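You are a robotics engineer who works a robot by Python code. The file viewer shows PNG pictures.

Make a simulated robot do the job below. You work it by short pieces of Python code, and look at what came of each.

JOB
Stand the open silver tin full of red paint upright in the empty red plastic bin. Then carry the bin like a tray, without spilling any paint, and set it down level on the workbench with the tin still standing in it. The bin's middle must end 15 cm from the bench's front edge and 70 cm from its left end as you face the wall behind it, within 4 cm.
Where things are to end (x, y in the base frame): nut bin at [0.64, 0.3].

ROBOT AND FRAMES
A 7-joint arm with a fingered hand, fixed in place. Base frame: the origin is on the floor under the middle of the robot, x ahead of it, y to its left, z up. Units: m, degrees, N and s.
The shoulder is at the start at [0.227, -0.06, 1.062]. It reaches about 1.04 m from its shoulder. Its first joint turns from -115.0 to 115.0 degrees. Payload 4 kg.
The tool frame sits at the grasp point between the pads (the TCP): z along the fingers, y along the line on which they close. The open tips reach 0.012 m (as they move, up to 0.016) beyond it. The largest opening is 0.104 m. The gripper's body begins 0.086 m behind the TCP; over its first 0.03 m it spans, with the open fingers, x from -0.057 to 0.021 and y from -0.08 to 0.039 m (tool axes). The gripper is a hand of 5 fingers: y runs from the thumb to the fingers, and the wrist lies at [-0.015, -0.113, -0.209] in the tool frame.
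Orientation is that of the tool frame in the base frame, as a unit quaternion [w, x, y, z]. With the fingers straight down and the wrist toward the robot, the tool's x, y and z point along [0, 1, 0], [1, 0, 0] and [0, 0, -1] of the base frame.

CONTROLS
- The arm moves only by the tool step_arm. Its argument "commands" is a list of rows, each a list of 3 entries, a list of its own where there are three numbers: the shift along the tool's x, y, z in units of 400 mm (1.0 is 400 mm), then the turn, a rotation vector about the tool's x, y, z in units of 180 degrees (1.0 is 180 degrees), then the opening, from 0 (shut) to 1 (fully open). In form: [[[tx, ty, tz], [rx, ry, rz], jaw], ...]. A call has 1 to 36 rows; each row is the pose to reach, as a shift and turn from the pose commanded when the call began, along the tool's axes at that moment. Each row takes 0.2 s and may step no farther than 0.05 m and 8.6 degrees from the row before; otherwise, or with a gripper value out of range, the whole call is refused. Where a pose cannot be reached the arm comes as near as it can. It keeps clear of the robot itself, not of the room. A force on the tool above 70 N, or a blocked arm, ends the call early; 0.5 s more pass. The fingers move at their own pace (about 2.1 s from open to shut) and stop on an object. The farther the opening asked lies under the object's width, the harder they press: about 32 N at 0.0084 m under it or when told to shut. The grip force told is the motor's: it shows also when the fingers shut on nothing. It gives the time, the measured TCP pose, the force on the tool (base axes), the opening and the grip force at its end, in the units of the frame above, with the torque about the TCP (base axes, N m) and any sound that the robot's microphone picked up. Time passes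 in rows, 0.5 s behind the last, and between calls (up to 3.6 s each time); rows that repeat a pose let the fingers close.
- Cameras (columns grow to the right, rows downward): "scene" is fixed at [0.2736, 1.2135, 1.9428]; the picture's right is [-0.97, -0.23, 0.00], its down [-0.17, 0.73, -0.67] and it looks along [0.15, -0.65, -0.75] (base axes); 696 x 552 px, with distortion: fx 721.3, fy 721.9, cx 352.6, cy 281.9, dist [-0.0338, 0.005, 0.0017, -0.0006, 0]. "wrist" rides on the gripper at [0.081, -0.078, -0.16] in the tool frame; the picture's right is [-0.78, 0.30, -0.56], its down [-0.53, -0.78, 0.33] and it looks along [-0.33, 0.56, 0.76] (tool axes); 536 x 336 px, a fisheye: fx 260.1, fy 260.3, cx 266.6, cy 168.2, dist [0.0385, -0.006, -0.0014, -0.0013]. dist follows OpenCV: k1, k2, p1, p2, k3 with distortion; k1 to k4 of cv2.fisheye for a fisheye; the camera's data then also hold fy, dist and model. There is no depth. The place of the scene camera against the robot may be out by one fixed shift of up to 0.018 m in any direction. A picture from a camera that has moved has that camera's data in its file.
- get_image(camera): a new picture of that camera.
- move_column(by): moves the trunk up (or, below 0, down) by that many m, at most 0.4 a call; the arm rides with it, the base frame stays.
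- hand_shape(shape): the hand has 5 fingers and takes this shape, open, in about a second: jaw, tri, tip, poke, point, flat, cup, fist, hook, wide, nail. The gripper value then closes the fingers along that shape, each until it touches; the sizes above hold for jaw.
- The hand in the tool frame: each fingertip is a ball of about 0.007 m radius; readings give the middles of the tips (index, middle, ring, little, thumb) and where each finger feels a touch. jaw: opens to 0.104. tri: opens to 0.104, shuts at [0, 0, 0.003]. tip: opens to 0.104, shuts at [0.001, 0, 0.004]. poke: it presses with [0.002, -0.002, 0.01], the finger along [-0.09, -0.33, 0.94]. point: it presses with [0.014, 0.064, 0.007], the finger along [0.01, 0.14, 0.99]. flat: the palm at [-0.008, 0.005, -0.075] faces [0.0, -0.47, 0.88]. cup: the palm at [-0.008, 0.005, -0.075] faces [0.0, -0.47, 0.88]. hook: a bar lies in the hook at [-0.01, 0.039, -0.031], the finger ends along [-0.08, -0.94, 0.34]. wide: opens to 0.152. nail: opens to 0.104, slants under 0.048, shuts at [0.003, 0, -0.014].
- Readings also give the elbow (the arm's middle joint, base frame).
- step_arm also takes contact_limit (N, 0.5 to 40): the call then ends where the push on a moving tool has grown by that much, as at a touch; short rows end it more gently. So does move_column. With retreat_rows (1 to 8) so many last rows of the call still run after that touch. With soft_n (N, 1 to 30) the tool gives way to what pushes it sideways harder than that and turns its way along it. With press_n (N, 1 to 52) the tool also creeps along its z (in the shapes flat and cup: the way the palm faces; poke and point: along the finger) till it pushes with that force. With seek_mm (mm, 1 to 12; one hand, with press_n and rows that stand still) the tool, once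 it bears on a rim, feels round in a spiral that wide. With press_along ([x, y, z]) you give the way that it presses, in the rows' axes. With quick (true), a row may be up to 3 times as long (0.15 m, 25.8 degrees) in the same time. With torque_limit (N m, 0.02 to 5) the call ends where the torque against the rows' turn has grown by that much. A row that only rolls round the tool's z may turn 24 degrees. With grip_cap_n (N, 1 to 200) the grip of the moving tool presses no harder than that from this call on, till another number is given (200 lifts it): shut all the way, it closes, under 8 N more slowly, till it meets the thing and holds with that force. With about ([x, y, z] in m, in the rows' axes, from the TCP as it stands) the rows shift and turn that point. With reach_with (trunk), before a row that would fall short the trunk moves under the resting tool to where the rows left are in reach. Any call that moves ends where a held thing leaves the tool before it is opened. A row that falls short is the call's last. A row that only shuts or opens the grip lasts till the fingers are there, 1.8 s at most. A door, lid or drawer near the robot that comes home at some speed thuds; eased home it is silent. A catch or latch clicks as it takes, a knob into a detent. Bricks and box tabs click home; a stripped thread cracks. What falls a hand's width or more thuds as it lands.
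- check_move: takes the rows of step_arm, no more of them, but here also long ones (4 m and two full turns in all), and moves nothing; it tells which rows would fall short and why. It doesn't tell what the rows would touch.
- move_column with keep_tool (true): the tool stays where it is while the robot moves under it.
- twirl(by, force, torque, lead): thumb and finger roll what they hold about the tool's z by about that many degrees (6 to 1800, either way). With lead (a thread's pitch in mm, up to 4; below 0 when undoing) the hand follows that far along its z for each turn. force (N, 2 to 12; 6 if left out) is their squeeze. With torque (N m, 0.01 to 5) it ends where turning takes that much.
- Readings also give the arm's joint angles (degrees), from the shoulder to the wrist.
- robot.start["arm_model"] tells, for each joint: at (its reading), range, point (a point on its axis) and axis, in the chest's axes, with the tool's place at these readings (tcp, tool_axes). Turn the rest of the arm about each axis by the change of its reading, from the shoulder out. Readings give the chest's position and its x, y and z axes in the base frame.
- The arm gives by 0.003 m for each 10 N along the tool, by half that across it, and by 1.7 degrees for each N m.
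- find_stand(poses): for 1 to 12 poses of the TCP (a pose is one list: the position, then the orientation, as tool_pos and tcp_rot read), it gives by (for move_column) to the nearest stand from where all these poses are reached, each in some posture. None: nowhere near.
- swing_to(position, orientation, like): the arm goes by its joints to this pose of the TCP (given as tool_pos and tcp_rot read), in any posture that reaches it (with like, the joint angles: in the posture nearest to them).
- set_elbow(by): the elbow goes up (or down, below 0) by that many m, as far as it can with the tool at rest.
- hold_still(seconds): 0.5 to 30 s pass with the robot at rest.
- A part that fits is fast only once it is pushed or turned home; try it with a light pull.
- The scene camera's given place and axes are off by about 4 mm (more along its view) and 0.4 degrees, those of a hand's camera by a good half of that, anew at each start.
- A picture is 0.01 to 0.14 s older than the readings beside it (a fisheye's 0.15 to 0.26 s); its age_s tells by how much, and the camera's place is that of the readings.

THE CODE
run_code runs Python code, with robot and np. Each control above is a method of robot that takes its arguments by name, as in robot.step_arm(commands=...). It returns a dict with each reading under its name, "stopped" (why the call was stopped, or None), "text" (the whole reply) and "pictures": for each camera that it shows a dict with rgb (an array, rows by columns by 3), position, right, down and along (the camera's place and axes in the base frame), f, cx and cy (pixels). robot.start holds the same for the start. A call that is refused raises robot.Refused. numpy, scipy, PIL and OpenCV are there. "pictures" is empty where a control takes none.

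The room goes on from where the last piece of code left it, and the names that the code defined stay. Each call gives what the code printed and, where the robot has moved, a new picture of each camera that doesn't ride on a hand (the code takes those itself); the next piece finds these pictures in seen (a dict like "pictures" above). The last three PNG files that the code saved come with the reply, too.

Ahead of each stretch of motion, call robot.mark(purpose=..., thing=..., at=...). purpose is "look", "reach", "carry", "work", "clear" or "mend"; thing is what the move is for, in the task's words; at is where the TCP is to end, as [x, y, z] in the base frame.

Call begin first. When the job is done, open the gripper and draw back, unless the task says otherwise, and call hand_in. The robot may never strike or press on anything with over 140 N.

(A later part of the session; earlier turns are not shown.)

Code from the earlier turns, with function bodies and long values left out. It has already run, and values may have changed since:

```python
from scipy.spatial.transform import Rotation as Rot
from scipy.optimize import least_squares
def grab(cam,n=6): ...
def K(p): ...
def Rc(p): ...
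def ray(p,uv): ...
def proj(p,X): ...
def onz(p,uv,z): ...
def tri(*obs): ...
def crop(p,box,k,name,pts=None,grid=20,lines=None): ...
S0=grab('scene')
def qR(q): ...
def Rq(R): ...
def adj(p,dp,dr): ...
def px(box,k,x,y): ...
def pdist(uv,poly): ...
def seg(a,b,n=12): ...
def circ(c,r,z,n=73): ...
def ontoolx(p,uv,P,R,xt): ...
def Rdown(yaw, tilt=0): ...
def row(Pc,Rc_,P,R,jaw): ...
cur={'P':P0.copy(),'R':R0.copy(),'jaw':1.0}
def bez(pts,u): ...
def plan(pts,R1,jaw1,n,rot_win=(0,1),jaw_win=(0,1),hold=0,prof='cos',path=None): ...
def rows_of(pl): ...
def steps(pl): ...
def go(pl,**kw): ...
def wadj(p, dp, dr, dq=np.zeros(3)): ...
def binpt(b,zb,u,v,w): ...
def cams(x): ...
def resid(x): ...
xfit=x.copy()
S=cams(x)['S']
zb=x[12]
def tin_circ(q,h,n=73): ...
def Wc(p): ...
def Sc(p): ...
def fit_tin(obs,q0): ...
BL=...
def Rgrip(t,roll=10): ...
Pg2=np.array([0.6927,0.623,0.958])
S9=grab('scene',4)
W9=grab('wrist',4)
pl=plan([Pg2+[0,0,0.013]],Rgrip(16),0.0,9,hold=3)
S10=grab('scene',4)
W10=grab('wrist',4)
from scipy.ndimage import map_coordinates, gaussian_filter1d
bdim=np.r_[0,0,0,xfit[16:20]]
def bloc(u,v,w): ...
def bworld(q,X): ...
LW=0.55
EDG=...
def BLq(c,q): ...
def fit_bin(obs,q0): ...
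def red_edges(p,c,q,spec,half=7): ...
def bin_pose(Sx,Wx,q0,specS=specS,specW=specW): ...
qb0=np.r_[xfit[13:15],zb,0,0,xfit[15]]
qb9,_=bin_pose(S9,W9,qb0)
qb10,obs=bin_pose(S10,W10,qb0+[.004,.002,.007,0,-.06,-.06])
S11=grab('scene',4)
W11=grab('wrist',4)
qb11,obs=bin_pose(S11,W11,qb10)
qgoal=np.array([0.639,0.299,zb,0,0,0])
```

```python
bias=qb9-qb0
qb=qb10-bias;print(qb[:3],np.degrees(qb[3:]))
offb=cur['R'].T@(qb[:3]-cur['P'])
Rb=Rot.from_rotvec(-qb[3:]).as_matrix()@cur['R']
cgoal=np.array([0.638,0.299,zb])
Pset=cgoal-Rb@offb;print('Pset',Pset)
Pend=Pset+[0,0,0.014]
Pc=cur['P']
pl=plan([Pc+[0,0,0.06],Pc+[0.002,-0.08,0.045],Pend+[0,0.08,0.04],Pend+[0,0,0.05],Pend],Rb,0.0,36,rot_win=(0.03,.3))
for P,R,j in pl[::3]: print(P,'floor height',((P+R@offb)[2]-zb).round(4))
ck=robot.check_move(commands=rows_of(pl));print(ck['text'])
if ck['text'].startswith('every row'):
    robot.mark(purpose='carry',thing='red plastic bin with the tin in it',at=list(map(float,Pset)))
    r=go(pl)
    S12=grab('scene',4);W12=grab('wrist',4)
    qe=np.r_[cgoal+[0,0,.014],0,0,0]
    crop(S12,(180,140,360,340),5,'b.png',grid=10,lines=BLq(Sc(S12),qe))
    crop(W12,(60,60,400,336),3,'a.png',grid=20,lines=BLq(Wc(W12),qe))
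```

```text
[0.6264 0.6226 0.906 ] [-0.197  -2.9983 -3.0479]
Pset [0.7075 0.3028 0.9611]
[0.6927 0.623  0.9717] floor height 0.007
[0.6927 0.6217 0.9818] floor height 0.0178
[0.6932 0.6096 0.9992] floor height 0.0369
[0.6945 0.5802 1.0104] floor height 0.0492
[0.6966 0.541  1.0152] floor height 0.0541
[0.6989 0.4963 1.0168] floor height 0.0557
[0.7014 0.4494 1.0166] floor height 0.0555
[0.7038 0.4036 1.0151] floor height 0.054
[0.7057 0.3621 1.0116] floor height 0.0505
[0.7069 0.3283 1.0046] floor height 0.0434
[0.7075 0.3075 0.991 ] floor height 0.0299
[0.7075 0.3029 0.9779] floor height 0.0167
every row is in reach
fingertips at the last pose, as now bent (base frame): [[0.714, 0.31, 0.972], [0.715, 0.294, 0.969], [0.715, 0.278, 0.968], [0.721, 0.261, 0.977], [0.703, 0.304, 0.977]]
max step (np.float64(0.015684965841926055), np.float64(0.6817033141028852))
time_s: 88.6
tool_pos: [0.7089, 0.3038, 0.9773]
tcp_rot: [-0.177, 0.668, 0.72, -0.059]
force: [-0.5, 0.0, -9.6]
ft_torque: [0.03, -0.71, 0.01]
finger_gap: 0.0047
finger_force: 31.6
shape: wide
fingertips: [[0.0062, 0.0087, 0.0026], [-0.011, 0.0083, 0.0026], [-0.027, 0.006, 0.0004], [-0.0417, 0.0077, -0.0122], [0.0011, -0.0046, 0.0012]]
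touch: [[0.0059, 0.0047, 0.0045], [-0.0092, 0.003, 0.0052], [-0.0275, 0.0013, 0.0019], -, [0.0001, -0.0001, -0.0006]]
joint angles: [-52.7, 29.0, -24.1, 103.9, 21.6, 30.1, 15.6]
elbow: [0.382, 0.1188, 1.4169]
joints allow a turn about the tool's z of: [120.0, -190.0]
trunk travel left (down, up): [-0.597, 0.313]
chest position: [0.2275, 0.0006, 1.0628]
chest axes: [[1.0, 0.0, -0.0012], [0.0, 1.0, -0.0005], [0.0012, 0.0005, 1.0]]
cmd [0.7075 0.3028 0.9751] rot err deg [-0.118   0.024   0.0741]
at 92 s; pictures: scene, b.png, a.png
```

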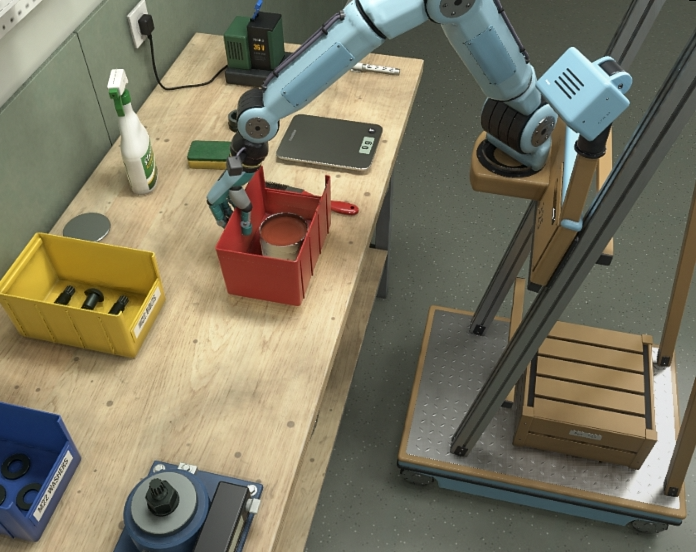

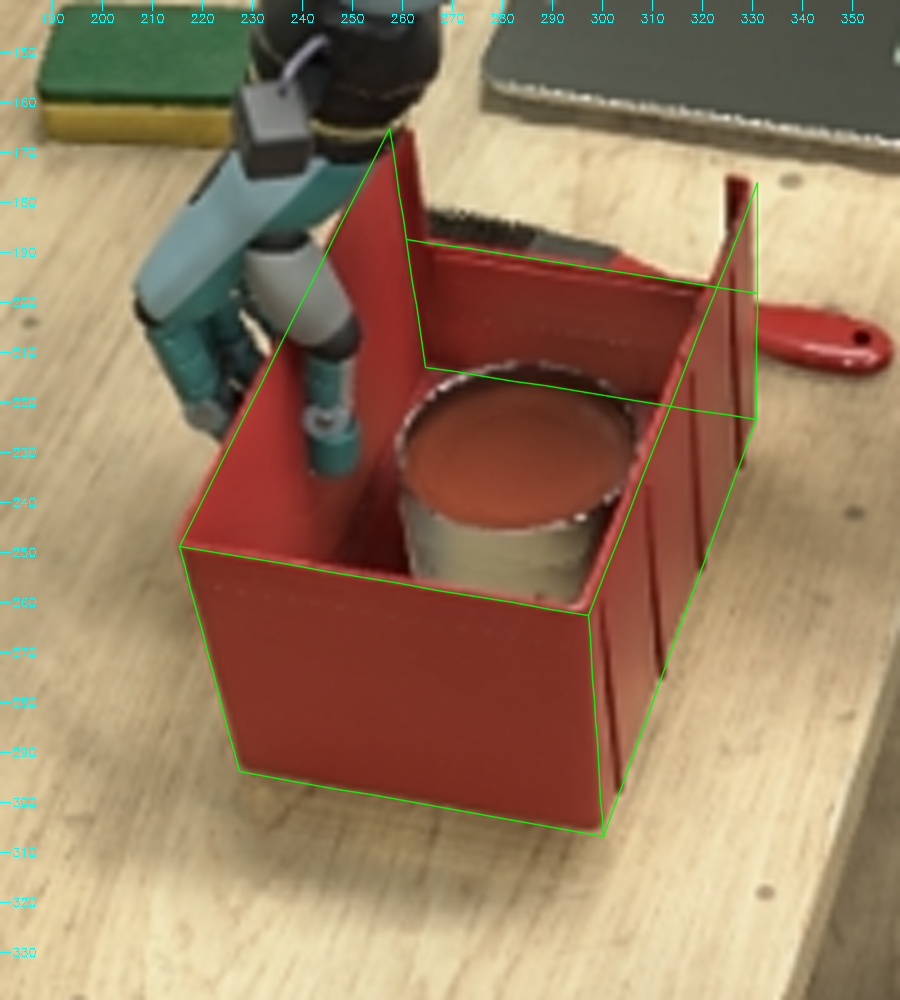

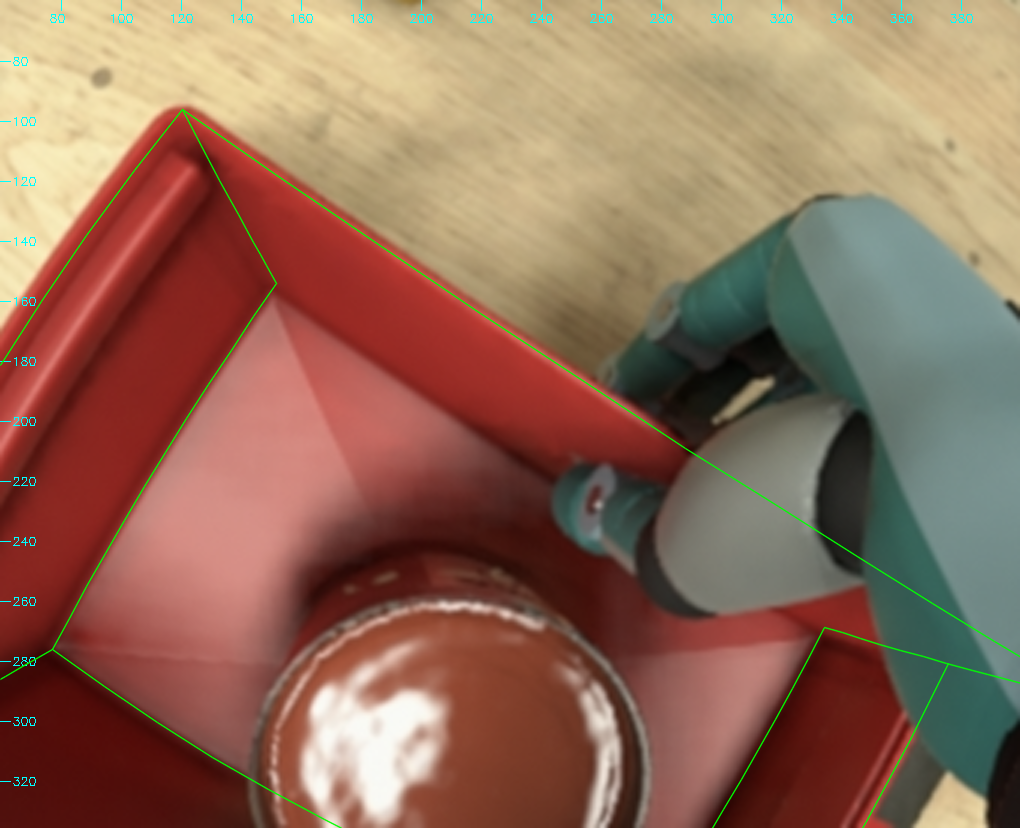

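```python
Ry=lambda d:Rot.from_rotvec([0,np.radians(d),0]).as_matrix()
R1=Ry(-0.8)@Rb
pl=plan([Pend+[0,0,-0.022]],R1,0.0,12,rot_win=(0,.6))
r=go(pl,contact_limit=4)
S13=grab('scene',4);W13=grab('wrist',4)
qe=np.r_[cgoal,0,0,0]
crop(S13,(180,140,360,340),5,'b.png',grid=10,lines=BLq(Sc(S13),qe))
crop(W13,(60,60,400,336),3,'a.png',grid=20,lines=BLq(Wc(W13),qe))
```

```text
max step (np.float64(0.002847009496127706), np.float64(0.17298688910778068))
time_s: 98.3
tool_pos: [0.7074, 0.303, 0.9607]
tcp_rot: [-0.173, 0.669, 0.721, -0.056]
force: [-0.7, -0.5, -8.6]
ft_torque: [0.07, -0.7, 0.0]
finger_gap: 0.0048
finger_force: 32.2
shape: wide
fingertips: [[0.0062, 0.0087, 0.0026], [-0.011, 0.0083, 0.0026], [-0.027, 0.006, 0.0004], [-0.0417, 0.0077, -0.0122], [0.0011, -0.0046, 0.0012]]
touch: [[0.0055, 0.0045, 0.0037], [-0.0087, 0.0044, 0.0062], [-0.0271, 0.0016, 0.001], -, [0.0006, 0.0, 0.0003]]
joint angles: [-52.3, 29.9, -23.2, 105.1, 22.2, 27.4, 15.0]
elbow: [0.3871, 0.123, 1.4125]
joints allow a turn about the tool's z of: [120.0, -210.0]
trunk travel left (down, up): [-0.599, 0.311]
chest position: [0.2274, 0.0005, 1.0627]
chest axes: [[1.0, 0.0, -0.0011], [0.0, 1.0, -0.0005], [0.0011, 0.0005, 1.0]]
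stopped in row 10: the force on the tool changed by as much as was asked; the commanded pose now lies on the row's line, as far along as the tool got
cmd [0.7074 0.303  0.9607] rot err deg [0. 0. 0.]
at 102 s; pictures: scene, b.png, a.png
```

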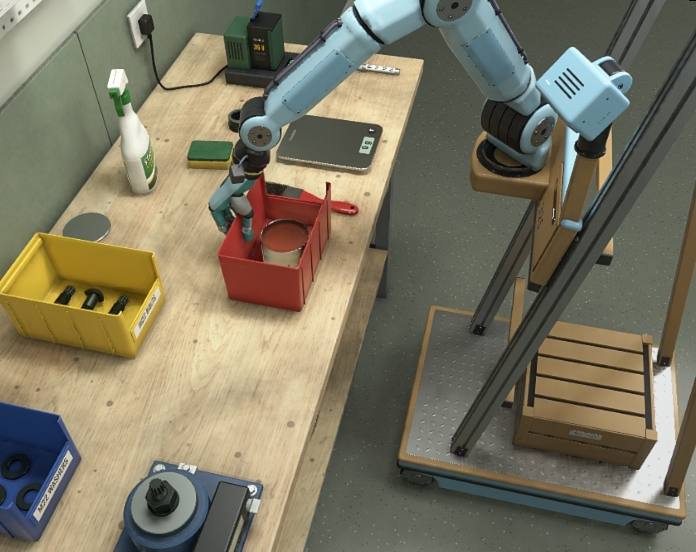

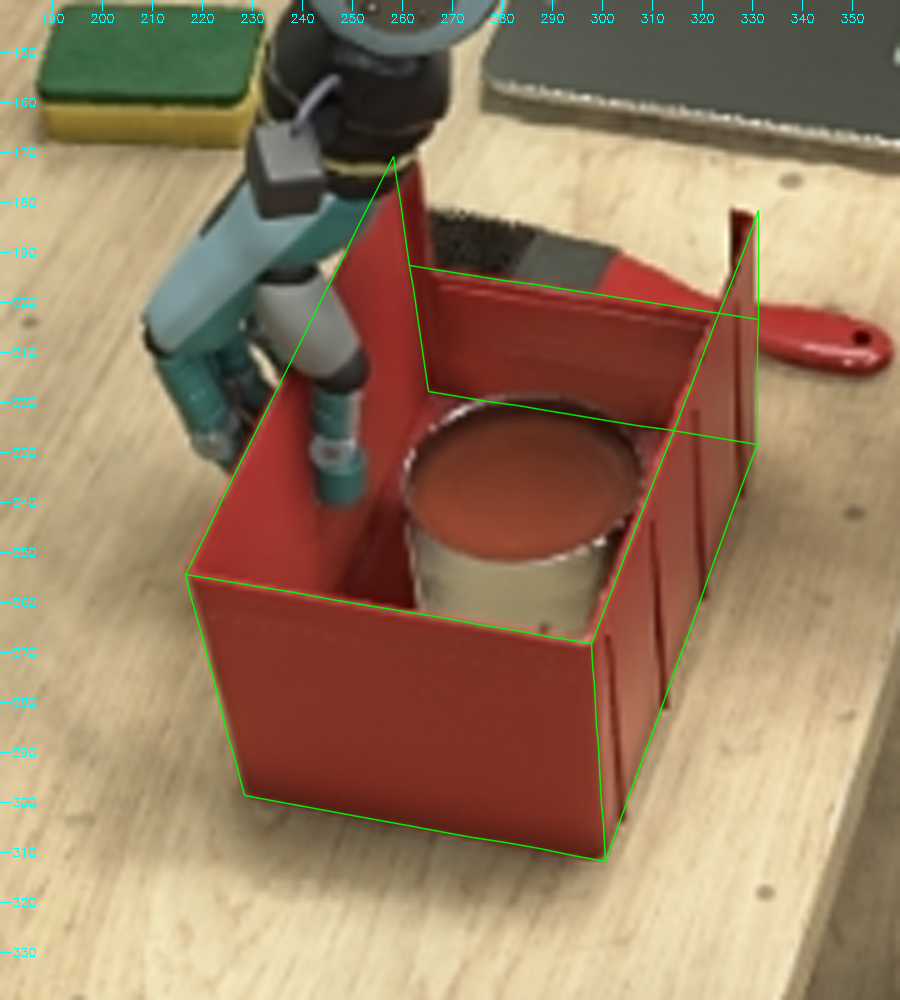

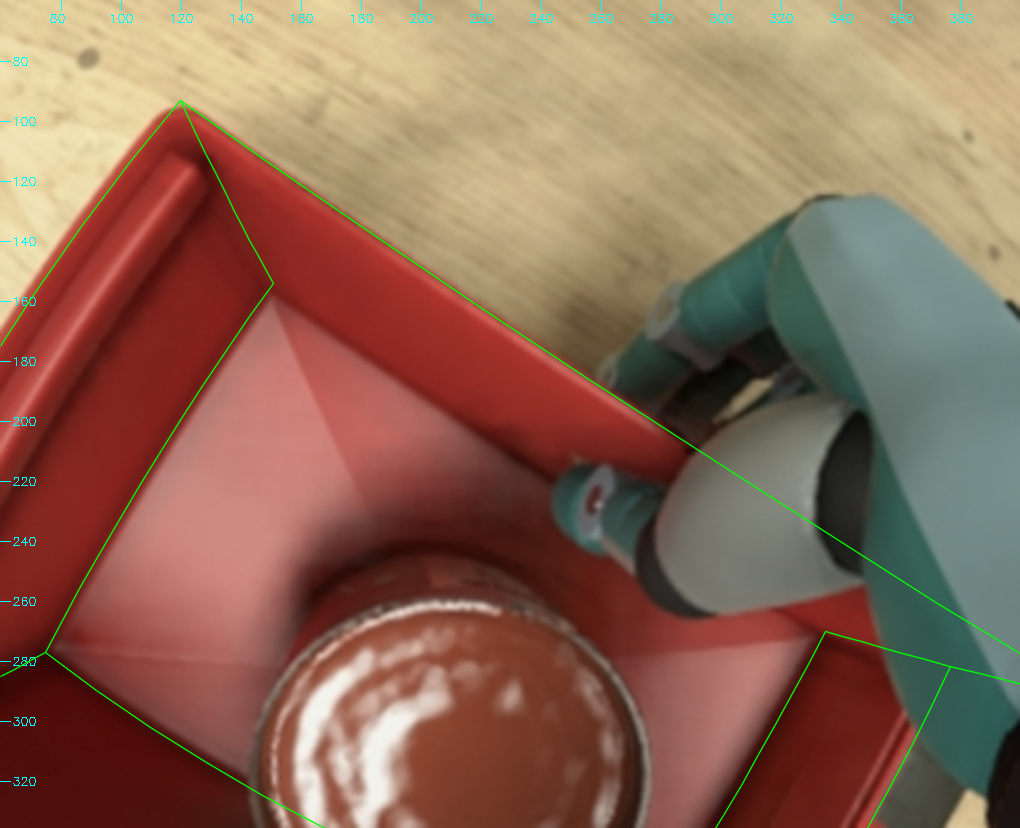

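```python
P1=cur['P']+[0,0,-0.0022]
pl=plan([P1],Rgrip(12),0.0,7,hold=2)
r=go(pl)
Fz=float(r['text'].split('mean force: [')[1].split(']')[0].split(',')[2]);print(Fz)
if r['stopped'] is None and Fz>-4 and abs(r['ft_torque'][1])<0.35:
    robot.mark(purpose='clear',thing='red plastic bin',at=[0.71,0.303,1.05])
    pl=[(P1+[0.0005*k,0,0],Rgrip(12),j) for k,j in enumerate((0.03,0.055,0.08,0.10,0.10))]
    r=go(pl)
S14=grab('scene',4);W14=grab('wrist',4)
crop(S14,(180,140,360,340),5,'b.png',grid=10,lines=BLq(Sc(S14),qe))
crop(W14,(60,60,400,336),3,'a.png',grid=20,lines=BLq(Wc(W14),qe))
```

```text
max step (np.float64(0.0004895460547038599), np.float64(1.6492308170780714))
time_s: 107.3
tool_pos: [0.7078, 0.3032, 0.9592]
tcp_rot: [-0.142, 0.692, 0.707, -0.018]
force: [-0.8, -1.8, -0.4]
mean force: [-0.29, -1.78, -1.04]
ft_torque: [-0.03, -0.06, 0.1]
finger_gap: 0.0041
finger_force: 32.2
shape: wide
fingertips: [[0.0049, 0.0071, 0.002], [-0.0115, 0.0066, 0.0019], [-0.027, 0.006, 0.0004], [-0.0417, 0.0077, -0.0122], [-0.0005, -0.0044, 0.0011]]
touch: [[0.0042, 0.0032, 0.003], [-0.0105, 0.002, 0.0031], [-0.0267, 0.0016, 0.0021], -, [-0.0001, -0.0016, 0.0006]]
joint angles: [-58.1, 29.2, -28.0, 108.9, 20.2, 20.4, 20.9]
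elbow: [0.3711, 0.1302, 1.4143]
joints allow a turn about the tool's z of: [160.0, -230.0]
trunk travel left (down, up): [-0.599, 0.311]
chest position: [0.2272, 0.0004, 1.0629]
chest axes: [[1.0, 0.0, -0.0009], [0.0, 1.0, -0.0004], [0.0009, 0.0004, 1.0]]
cmd [0.7074 0.303  0.9585] rot err deg [0.1372 1.0269 0.249 ]
-1.04
max step (np.float64(0.000500000000000056), np.float64(1.6890243799959168e-15))
time_s: 110.2
tool_pos: [0.7088, 0.3024, 0.9583]
tcp_rot: [-0.136, 0.693, 0.708, -0.009]
force: [0.1, -0.1, 0.3]
ft_torque: [0.03, -0.01, 0.0]
finger_gap: 0.016
finger_force: 0.0
shape: wide
fingertips: [[0.0053, 0.0138, 0.0033], [-0.012, 0.0141, 0.0042], [-0.0269, 0.0149, 0.0014], [-0.0427, 0.017, -0.0122], [0.0006, -0.0148, 0.0023]]
joint angles: [-58.5, 29.3, -28.2, 109.5, 20.0, 18.8, 21.3]
elbow: [0.3674, 0.1314, 1.4146]
joints allow a turn about the tool's z of: [160.0, -230.0]
trunk travel left (down, up): [-0.599, 0.311]
chest position: [0.2272, 0.0004, 1.0628]
chest axes: [[1.0, 0.0, -0.0009], [0.0, 1.0, -0.0004], [0.0009, 0.0004, 1.0]]
cmd [0.7094 0.303  0.9585] rot err deg [ 0.375  -0.1923  0.1168]
at 113 s; pictures: scene, b.png, a.png
```

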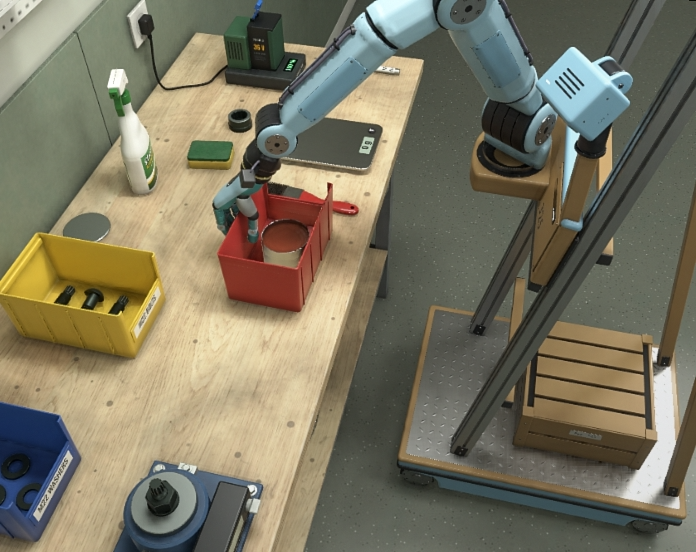

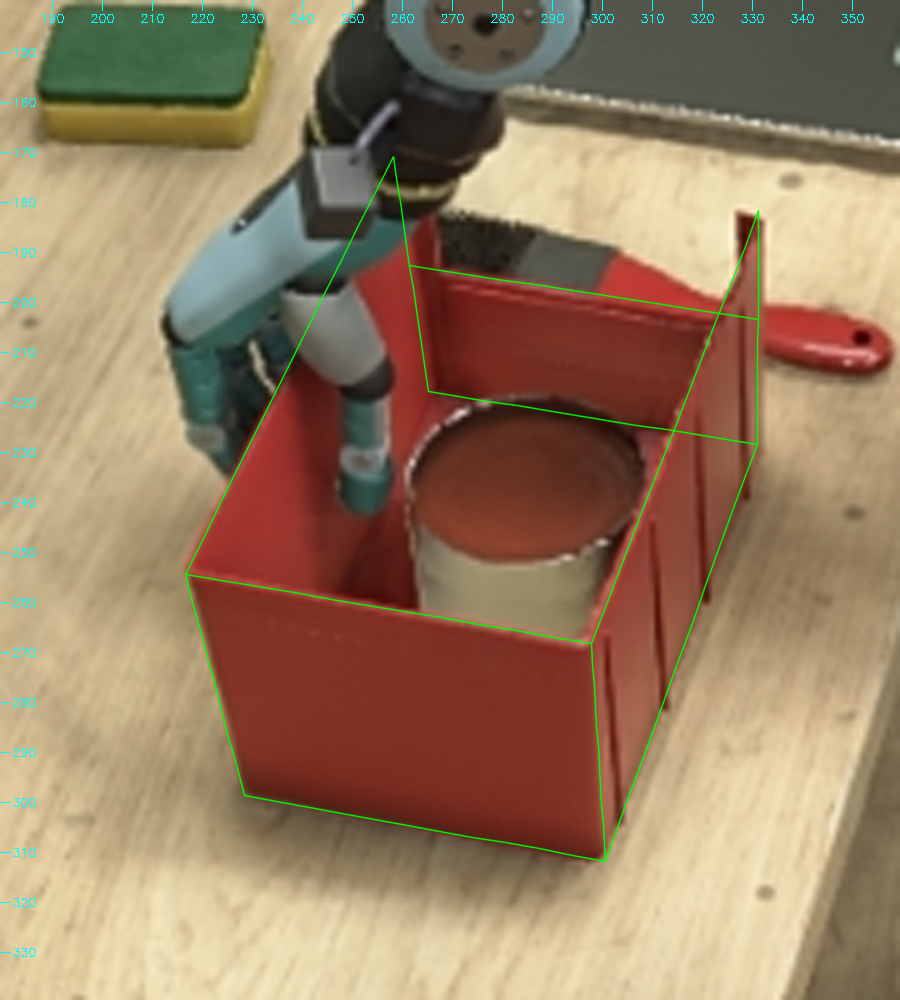

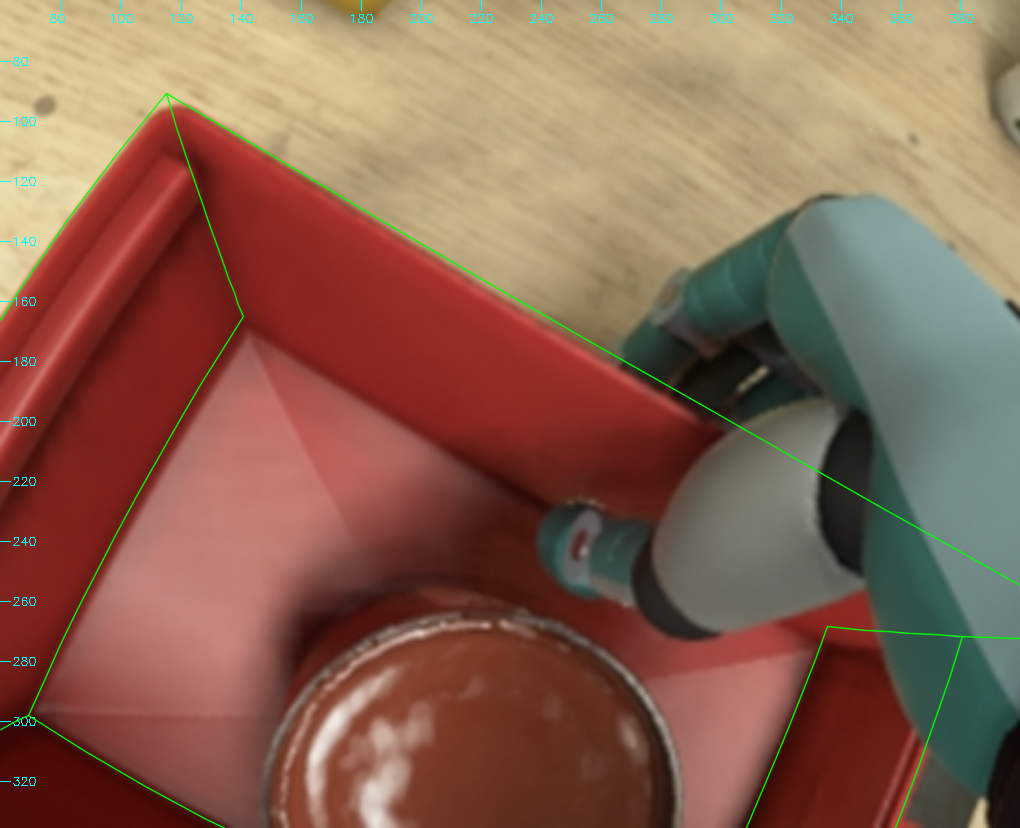

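```python
Pc=cur['P'];Pout=np.array([0.70,0.30,1.16])
robot.mark(purpose='clear',thing='red plastic bin',at=list(map(float,Pout)))
pl=plan([Pc+[0.002,0,0.08],Pc+[0.002,0,0.15],Pout],Rgrip(12),0.68,20,jaw_win=(0.5,1))
for P,R,j in pl[6:14]: print(P,round(j,2))
r=go(pl)
S15=grab('scene');W15=grab('wrist')
qf,obs=bin_pose(S15,W15,qe,specS={'far':(.4,.95),'rearbot':(.1,.9),'nearbot':(.05,.95),'v_fr':(.1,.9),'v_nf':(.05,.4)},specW={'far':(.62,.92),'rear':(.08,.9)})
qt=np.r_[qe[:3]+[-0.011,0,0.0767],0,0]
crop(S15,(180,140,360,340),5,'b.png',grid=10,lines=BLq(Sc(S15),qe))
crop(W15,(0,0,536,336),2,'a.png',grid=0)
crop(W15,(100,150,320,336),5,'c.png',grid=0,lines=BLq(Wc(W15),qe))
```

```text
[0.7104 0.303  1.0137] 0.1
[0.7104 0.3029 1.0284] 0.1
[0.7103 0.3028 1.0438] 0.1
[0.71   0.3027 1.0596] 0.1
[0.7095 0.3026 1.0754] 0.16
[0.7088 0.3023 1.0908] 0.22
[0.7077 0.3021 1.1054] 0.27
[0.7065 0.3017 1.1189] 0.33
max step (np.float64(0.01581615182996315), np.float64(0.0))
time_s: 118.3
tool_pos: [0.7, 0.2993, 1.158]
tcp_rot: [-0.136, 0.693, 0.708, -0.009]
force: [0.6, 0.0, -0.5]
ft_torque: [-0.02, 0.0, 0.02]
finger_gap: 0.0775
finger_force: 0.1
shape: wide
fingertips: [[0.0059, 0.0445, 0.0046], [-0.0108, 0.045, 0.0038], [-0.0269, 0.0464, 0.0001], [-0.0422, 0.0441, -0.0132], [0.001, -0.0459, 0.0029]]
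joint angles: [-67.8, 16.3, -38.4, 95.7, 6.5, 44.9, 31.6]
elbow: [0.3052, 0.0661, 1.4626]
joints allow a turn about the tool's z of: [90.0, -170.0]
trunk travel left (down, up): [-0.599, 0.311]
chest position: [0.2271, 0.0003, 1.0629]
chest axes: [[1.0, 0.0, -0.0008], [0.0, 1.0, -0.0003], [0.0008, 0.0003, 1.0]]
cmd [0.7  0.3  1.16] rot err deg [ 0.375  -0.1923  0.1168]
floor centre [0.64   0.3024 0.9005] rot deg [ 1.505  -1.439   0.7217] sd [0.0009 0.0022 0.0007] [1.2814 0.5211 0.3143] rms 2.09 corner heights nf,nr,ff,fr [-0.0039  0.002  -0.0003  0.0056]
floor centre [0.6401 0.3023 0.9007] rot deg [ 1.4291 -1.5481  0.5832] sd [0.0009 0.0022 0.0007] [1.2699 0.5136 0.3107] rms 1.95 corner heights nf,nr,ff,fr [-0.0037  0.0019  0.0001  0.0057]
floor centre [0.6371 0.3067 0.9006] rot deg [ 3.8518 -0.0881  0.8785] sd [0.0008 0.0024 0.0008] [1.2743 0.4781 0.4277] rms 1.4 corner heights nf,nr,ff,fr [-0.0068  0.0084 -0.0065  0.0087]
at 123 s; pictures: scene, b.png, a.png, c.png
```

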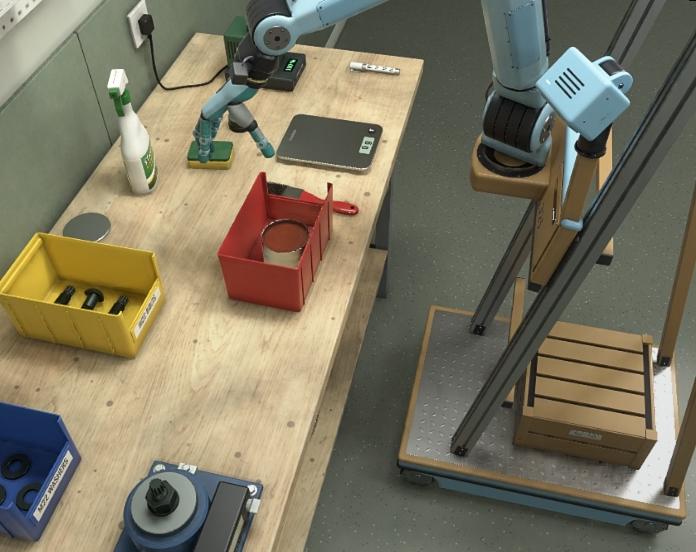

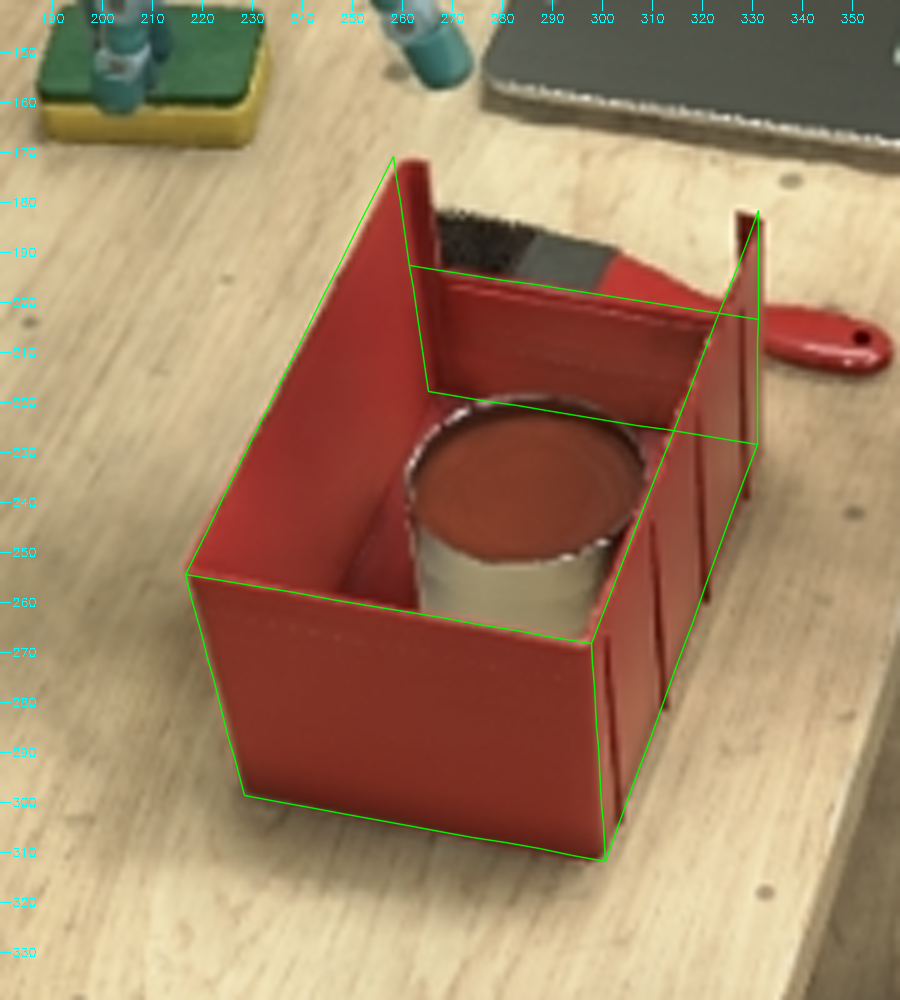

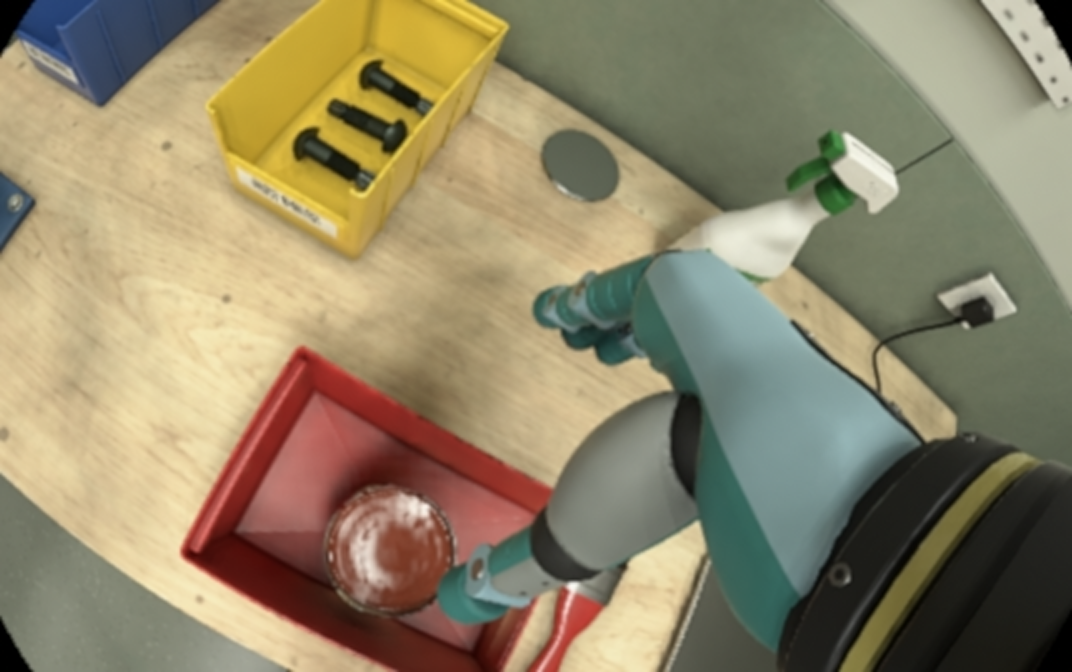

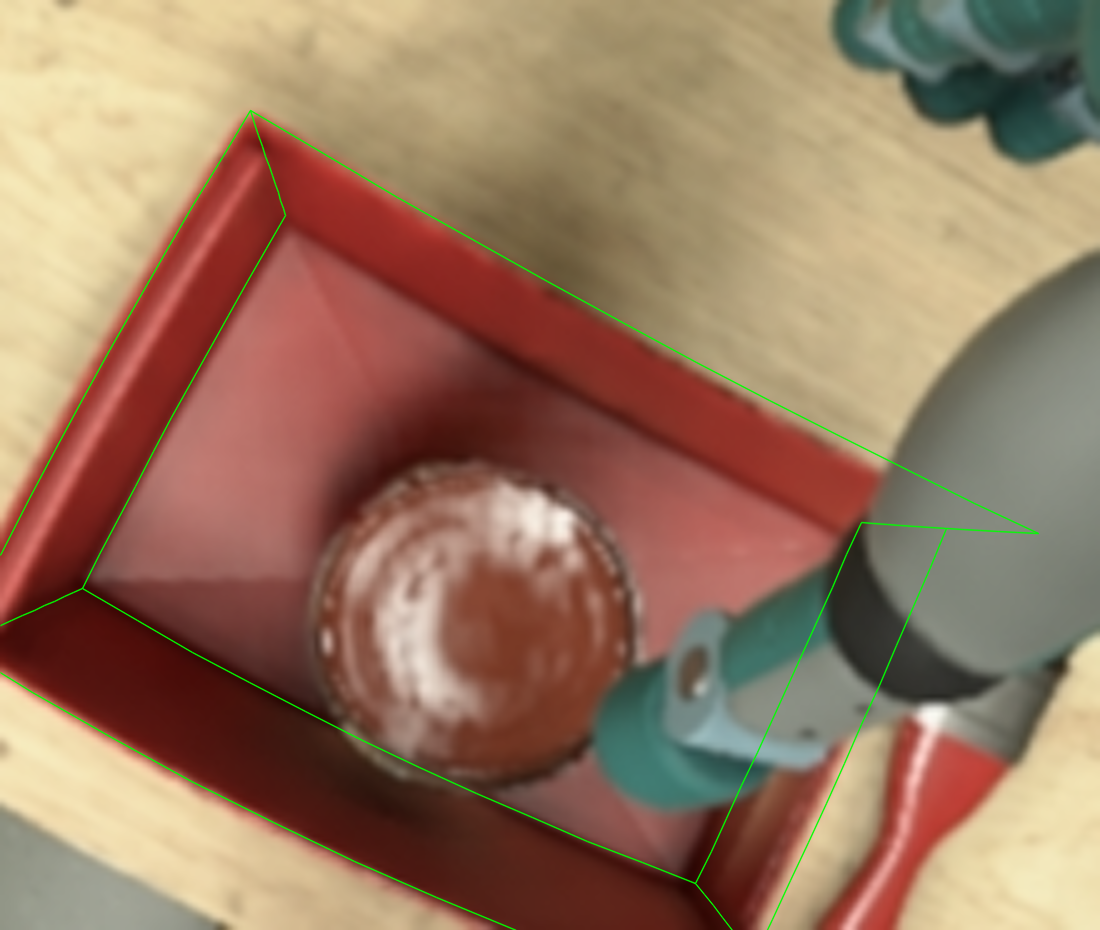

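Request:
hand_in()

```text
Handed in.
```

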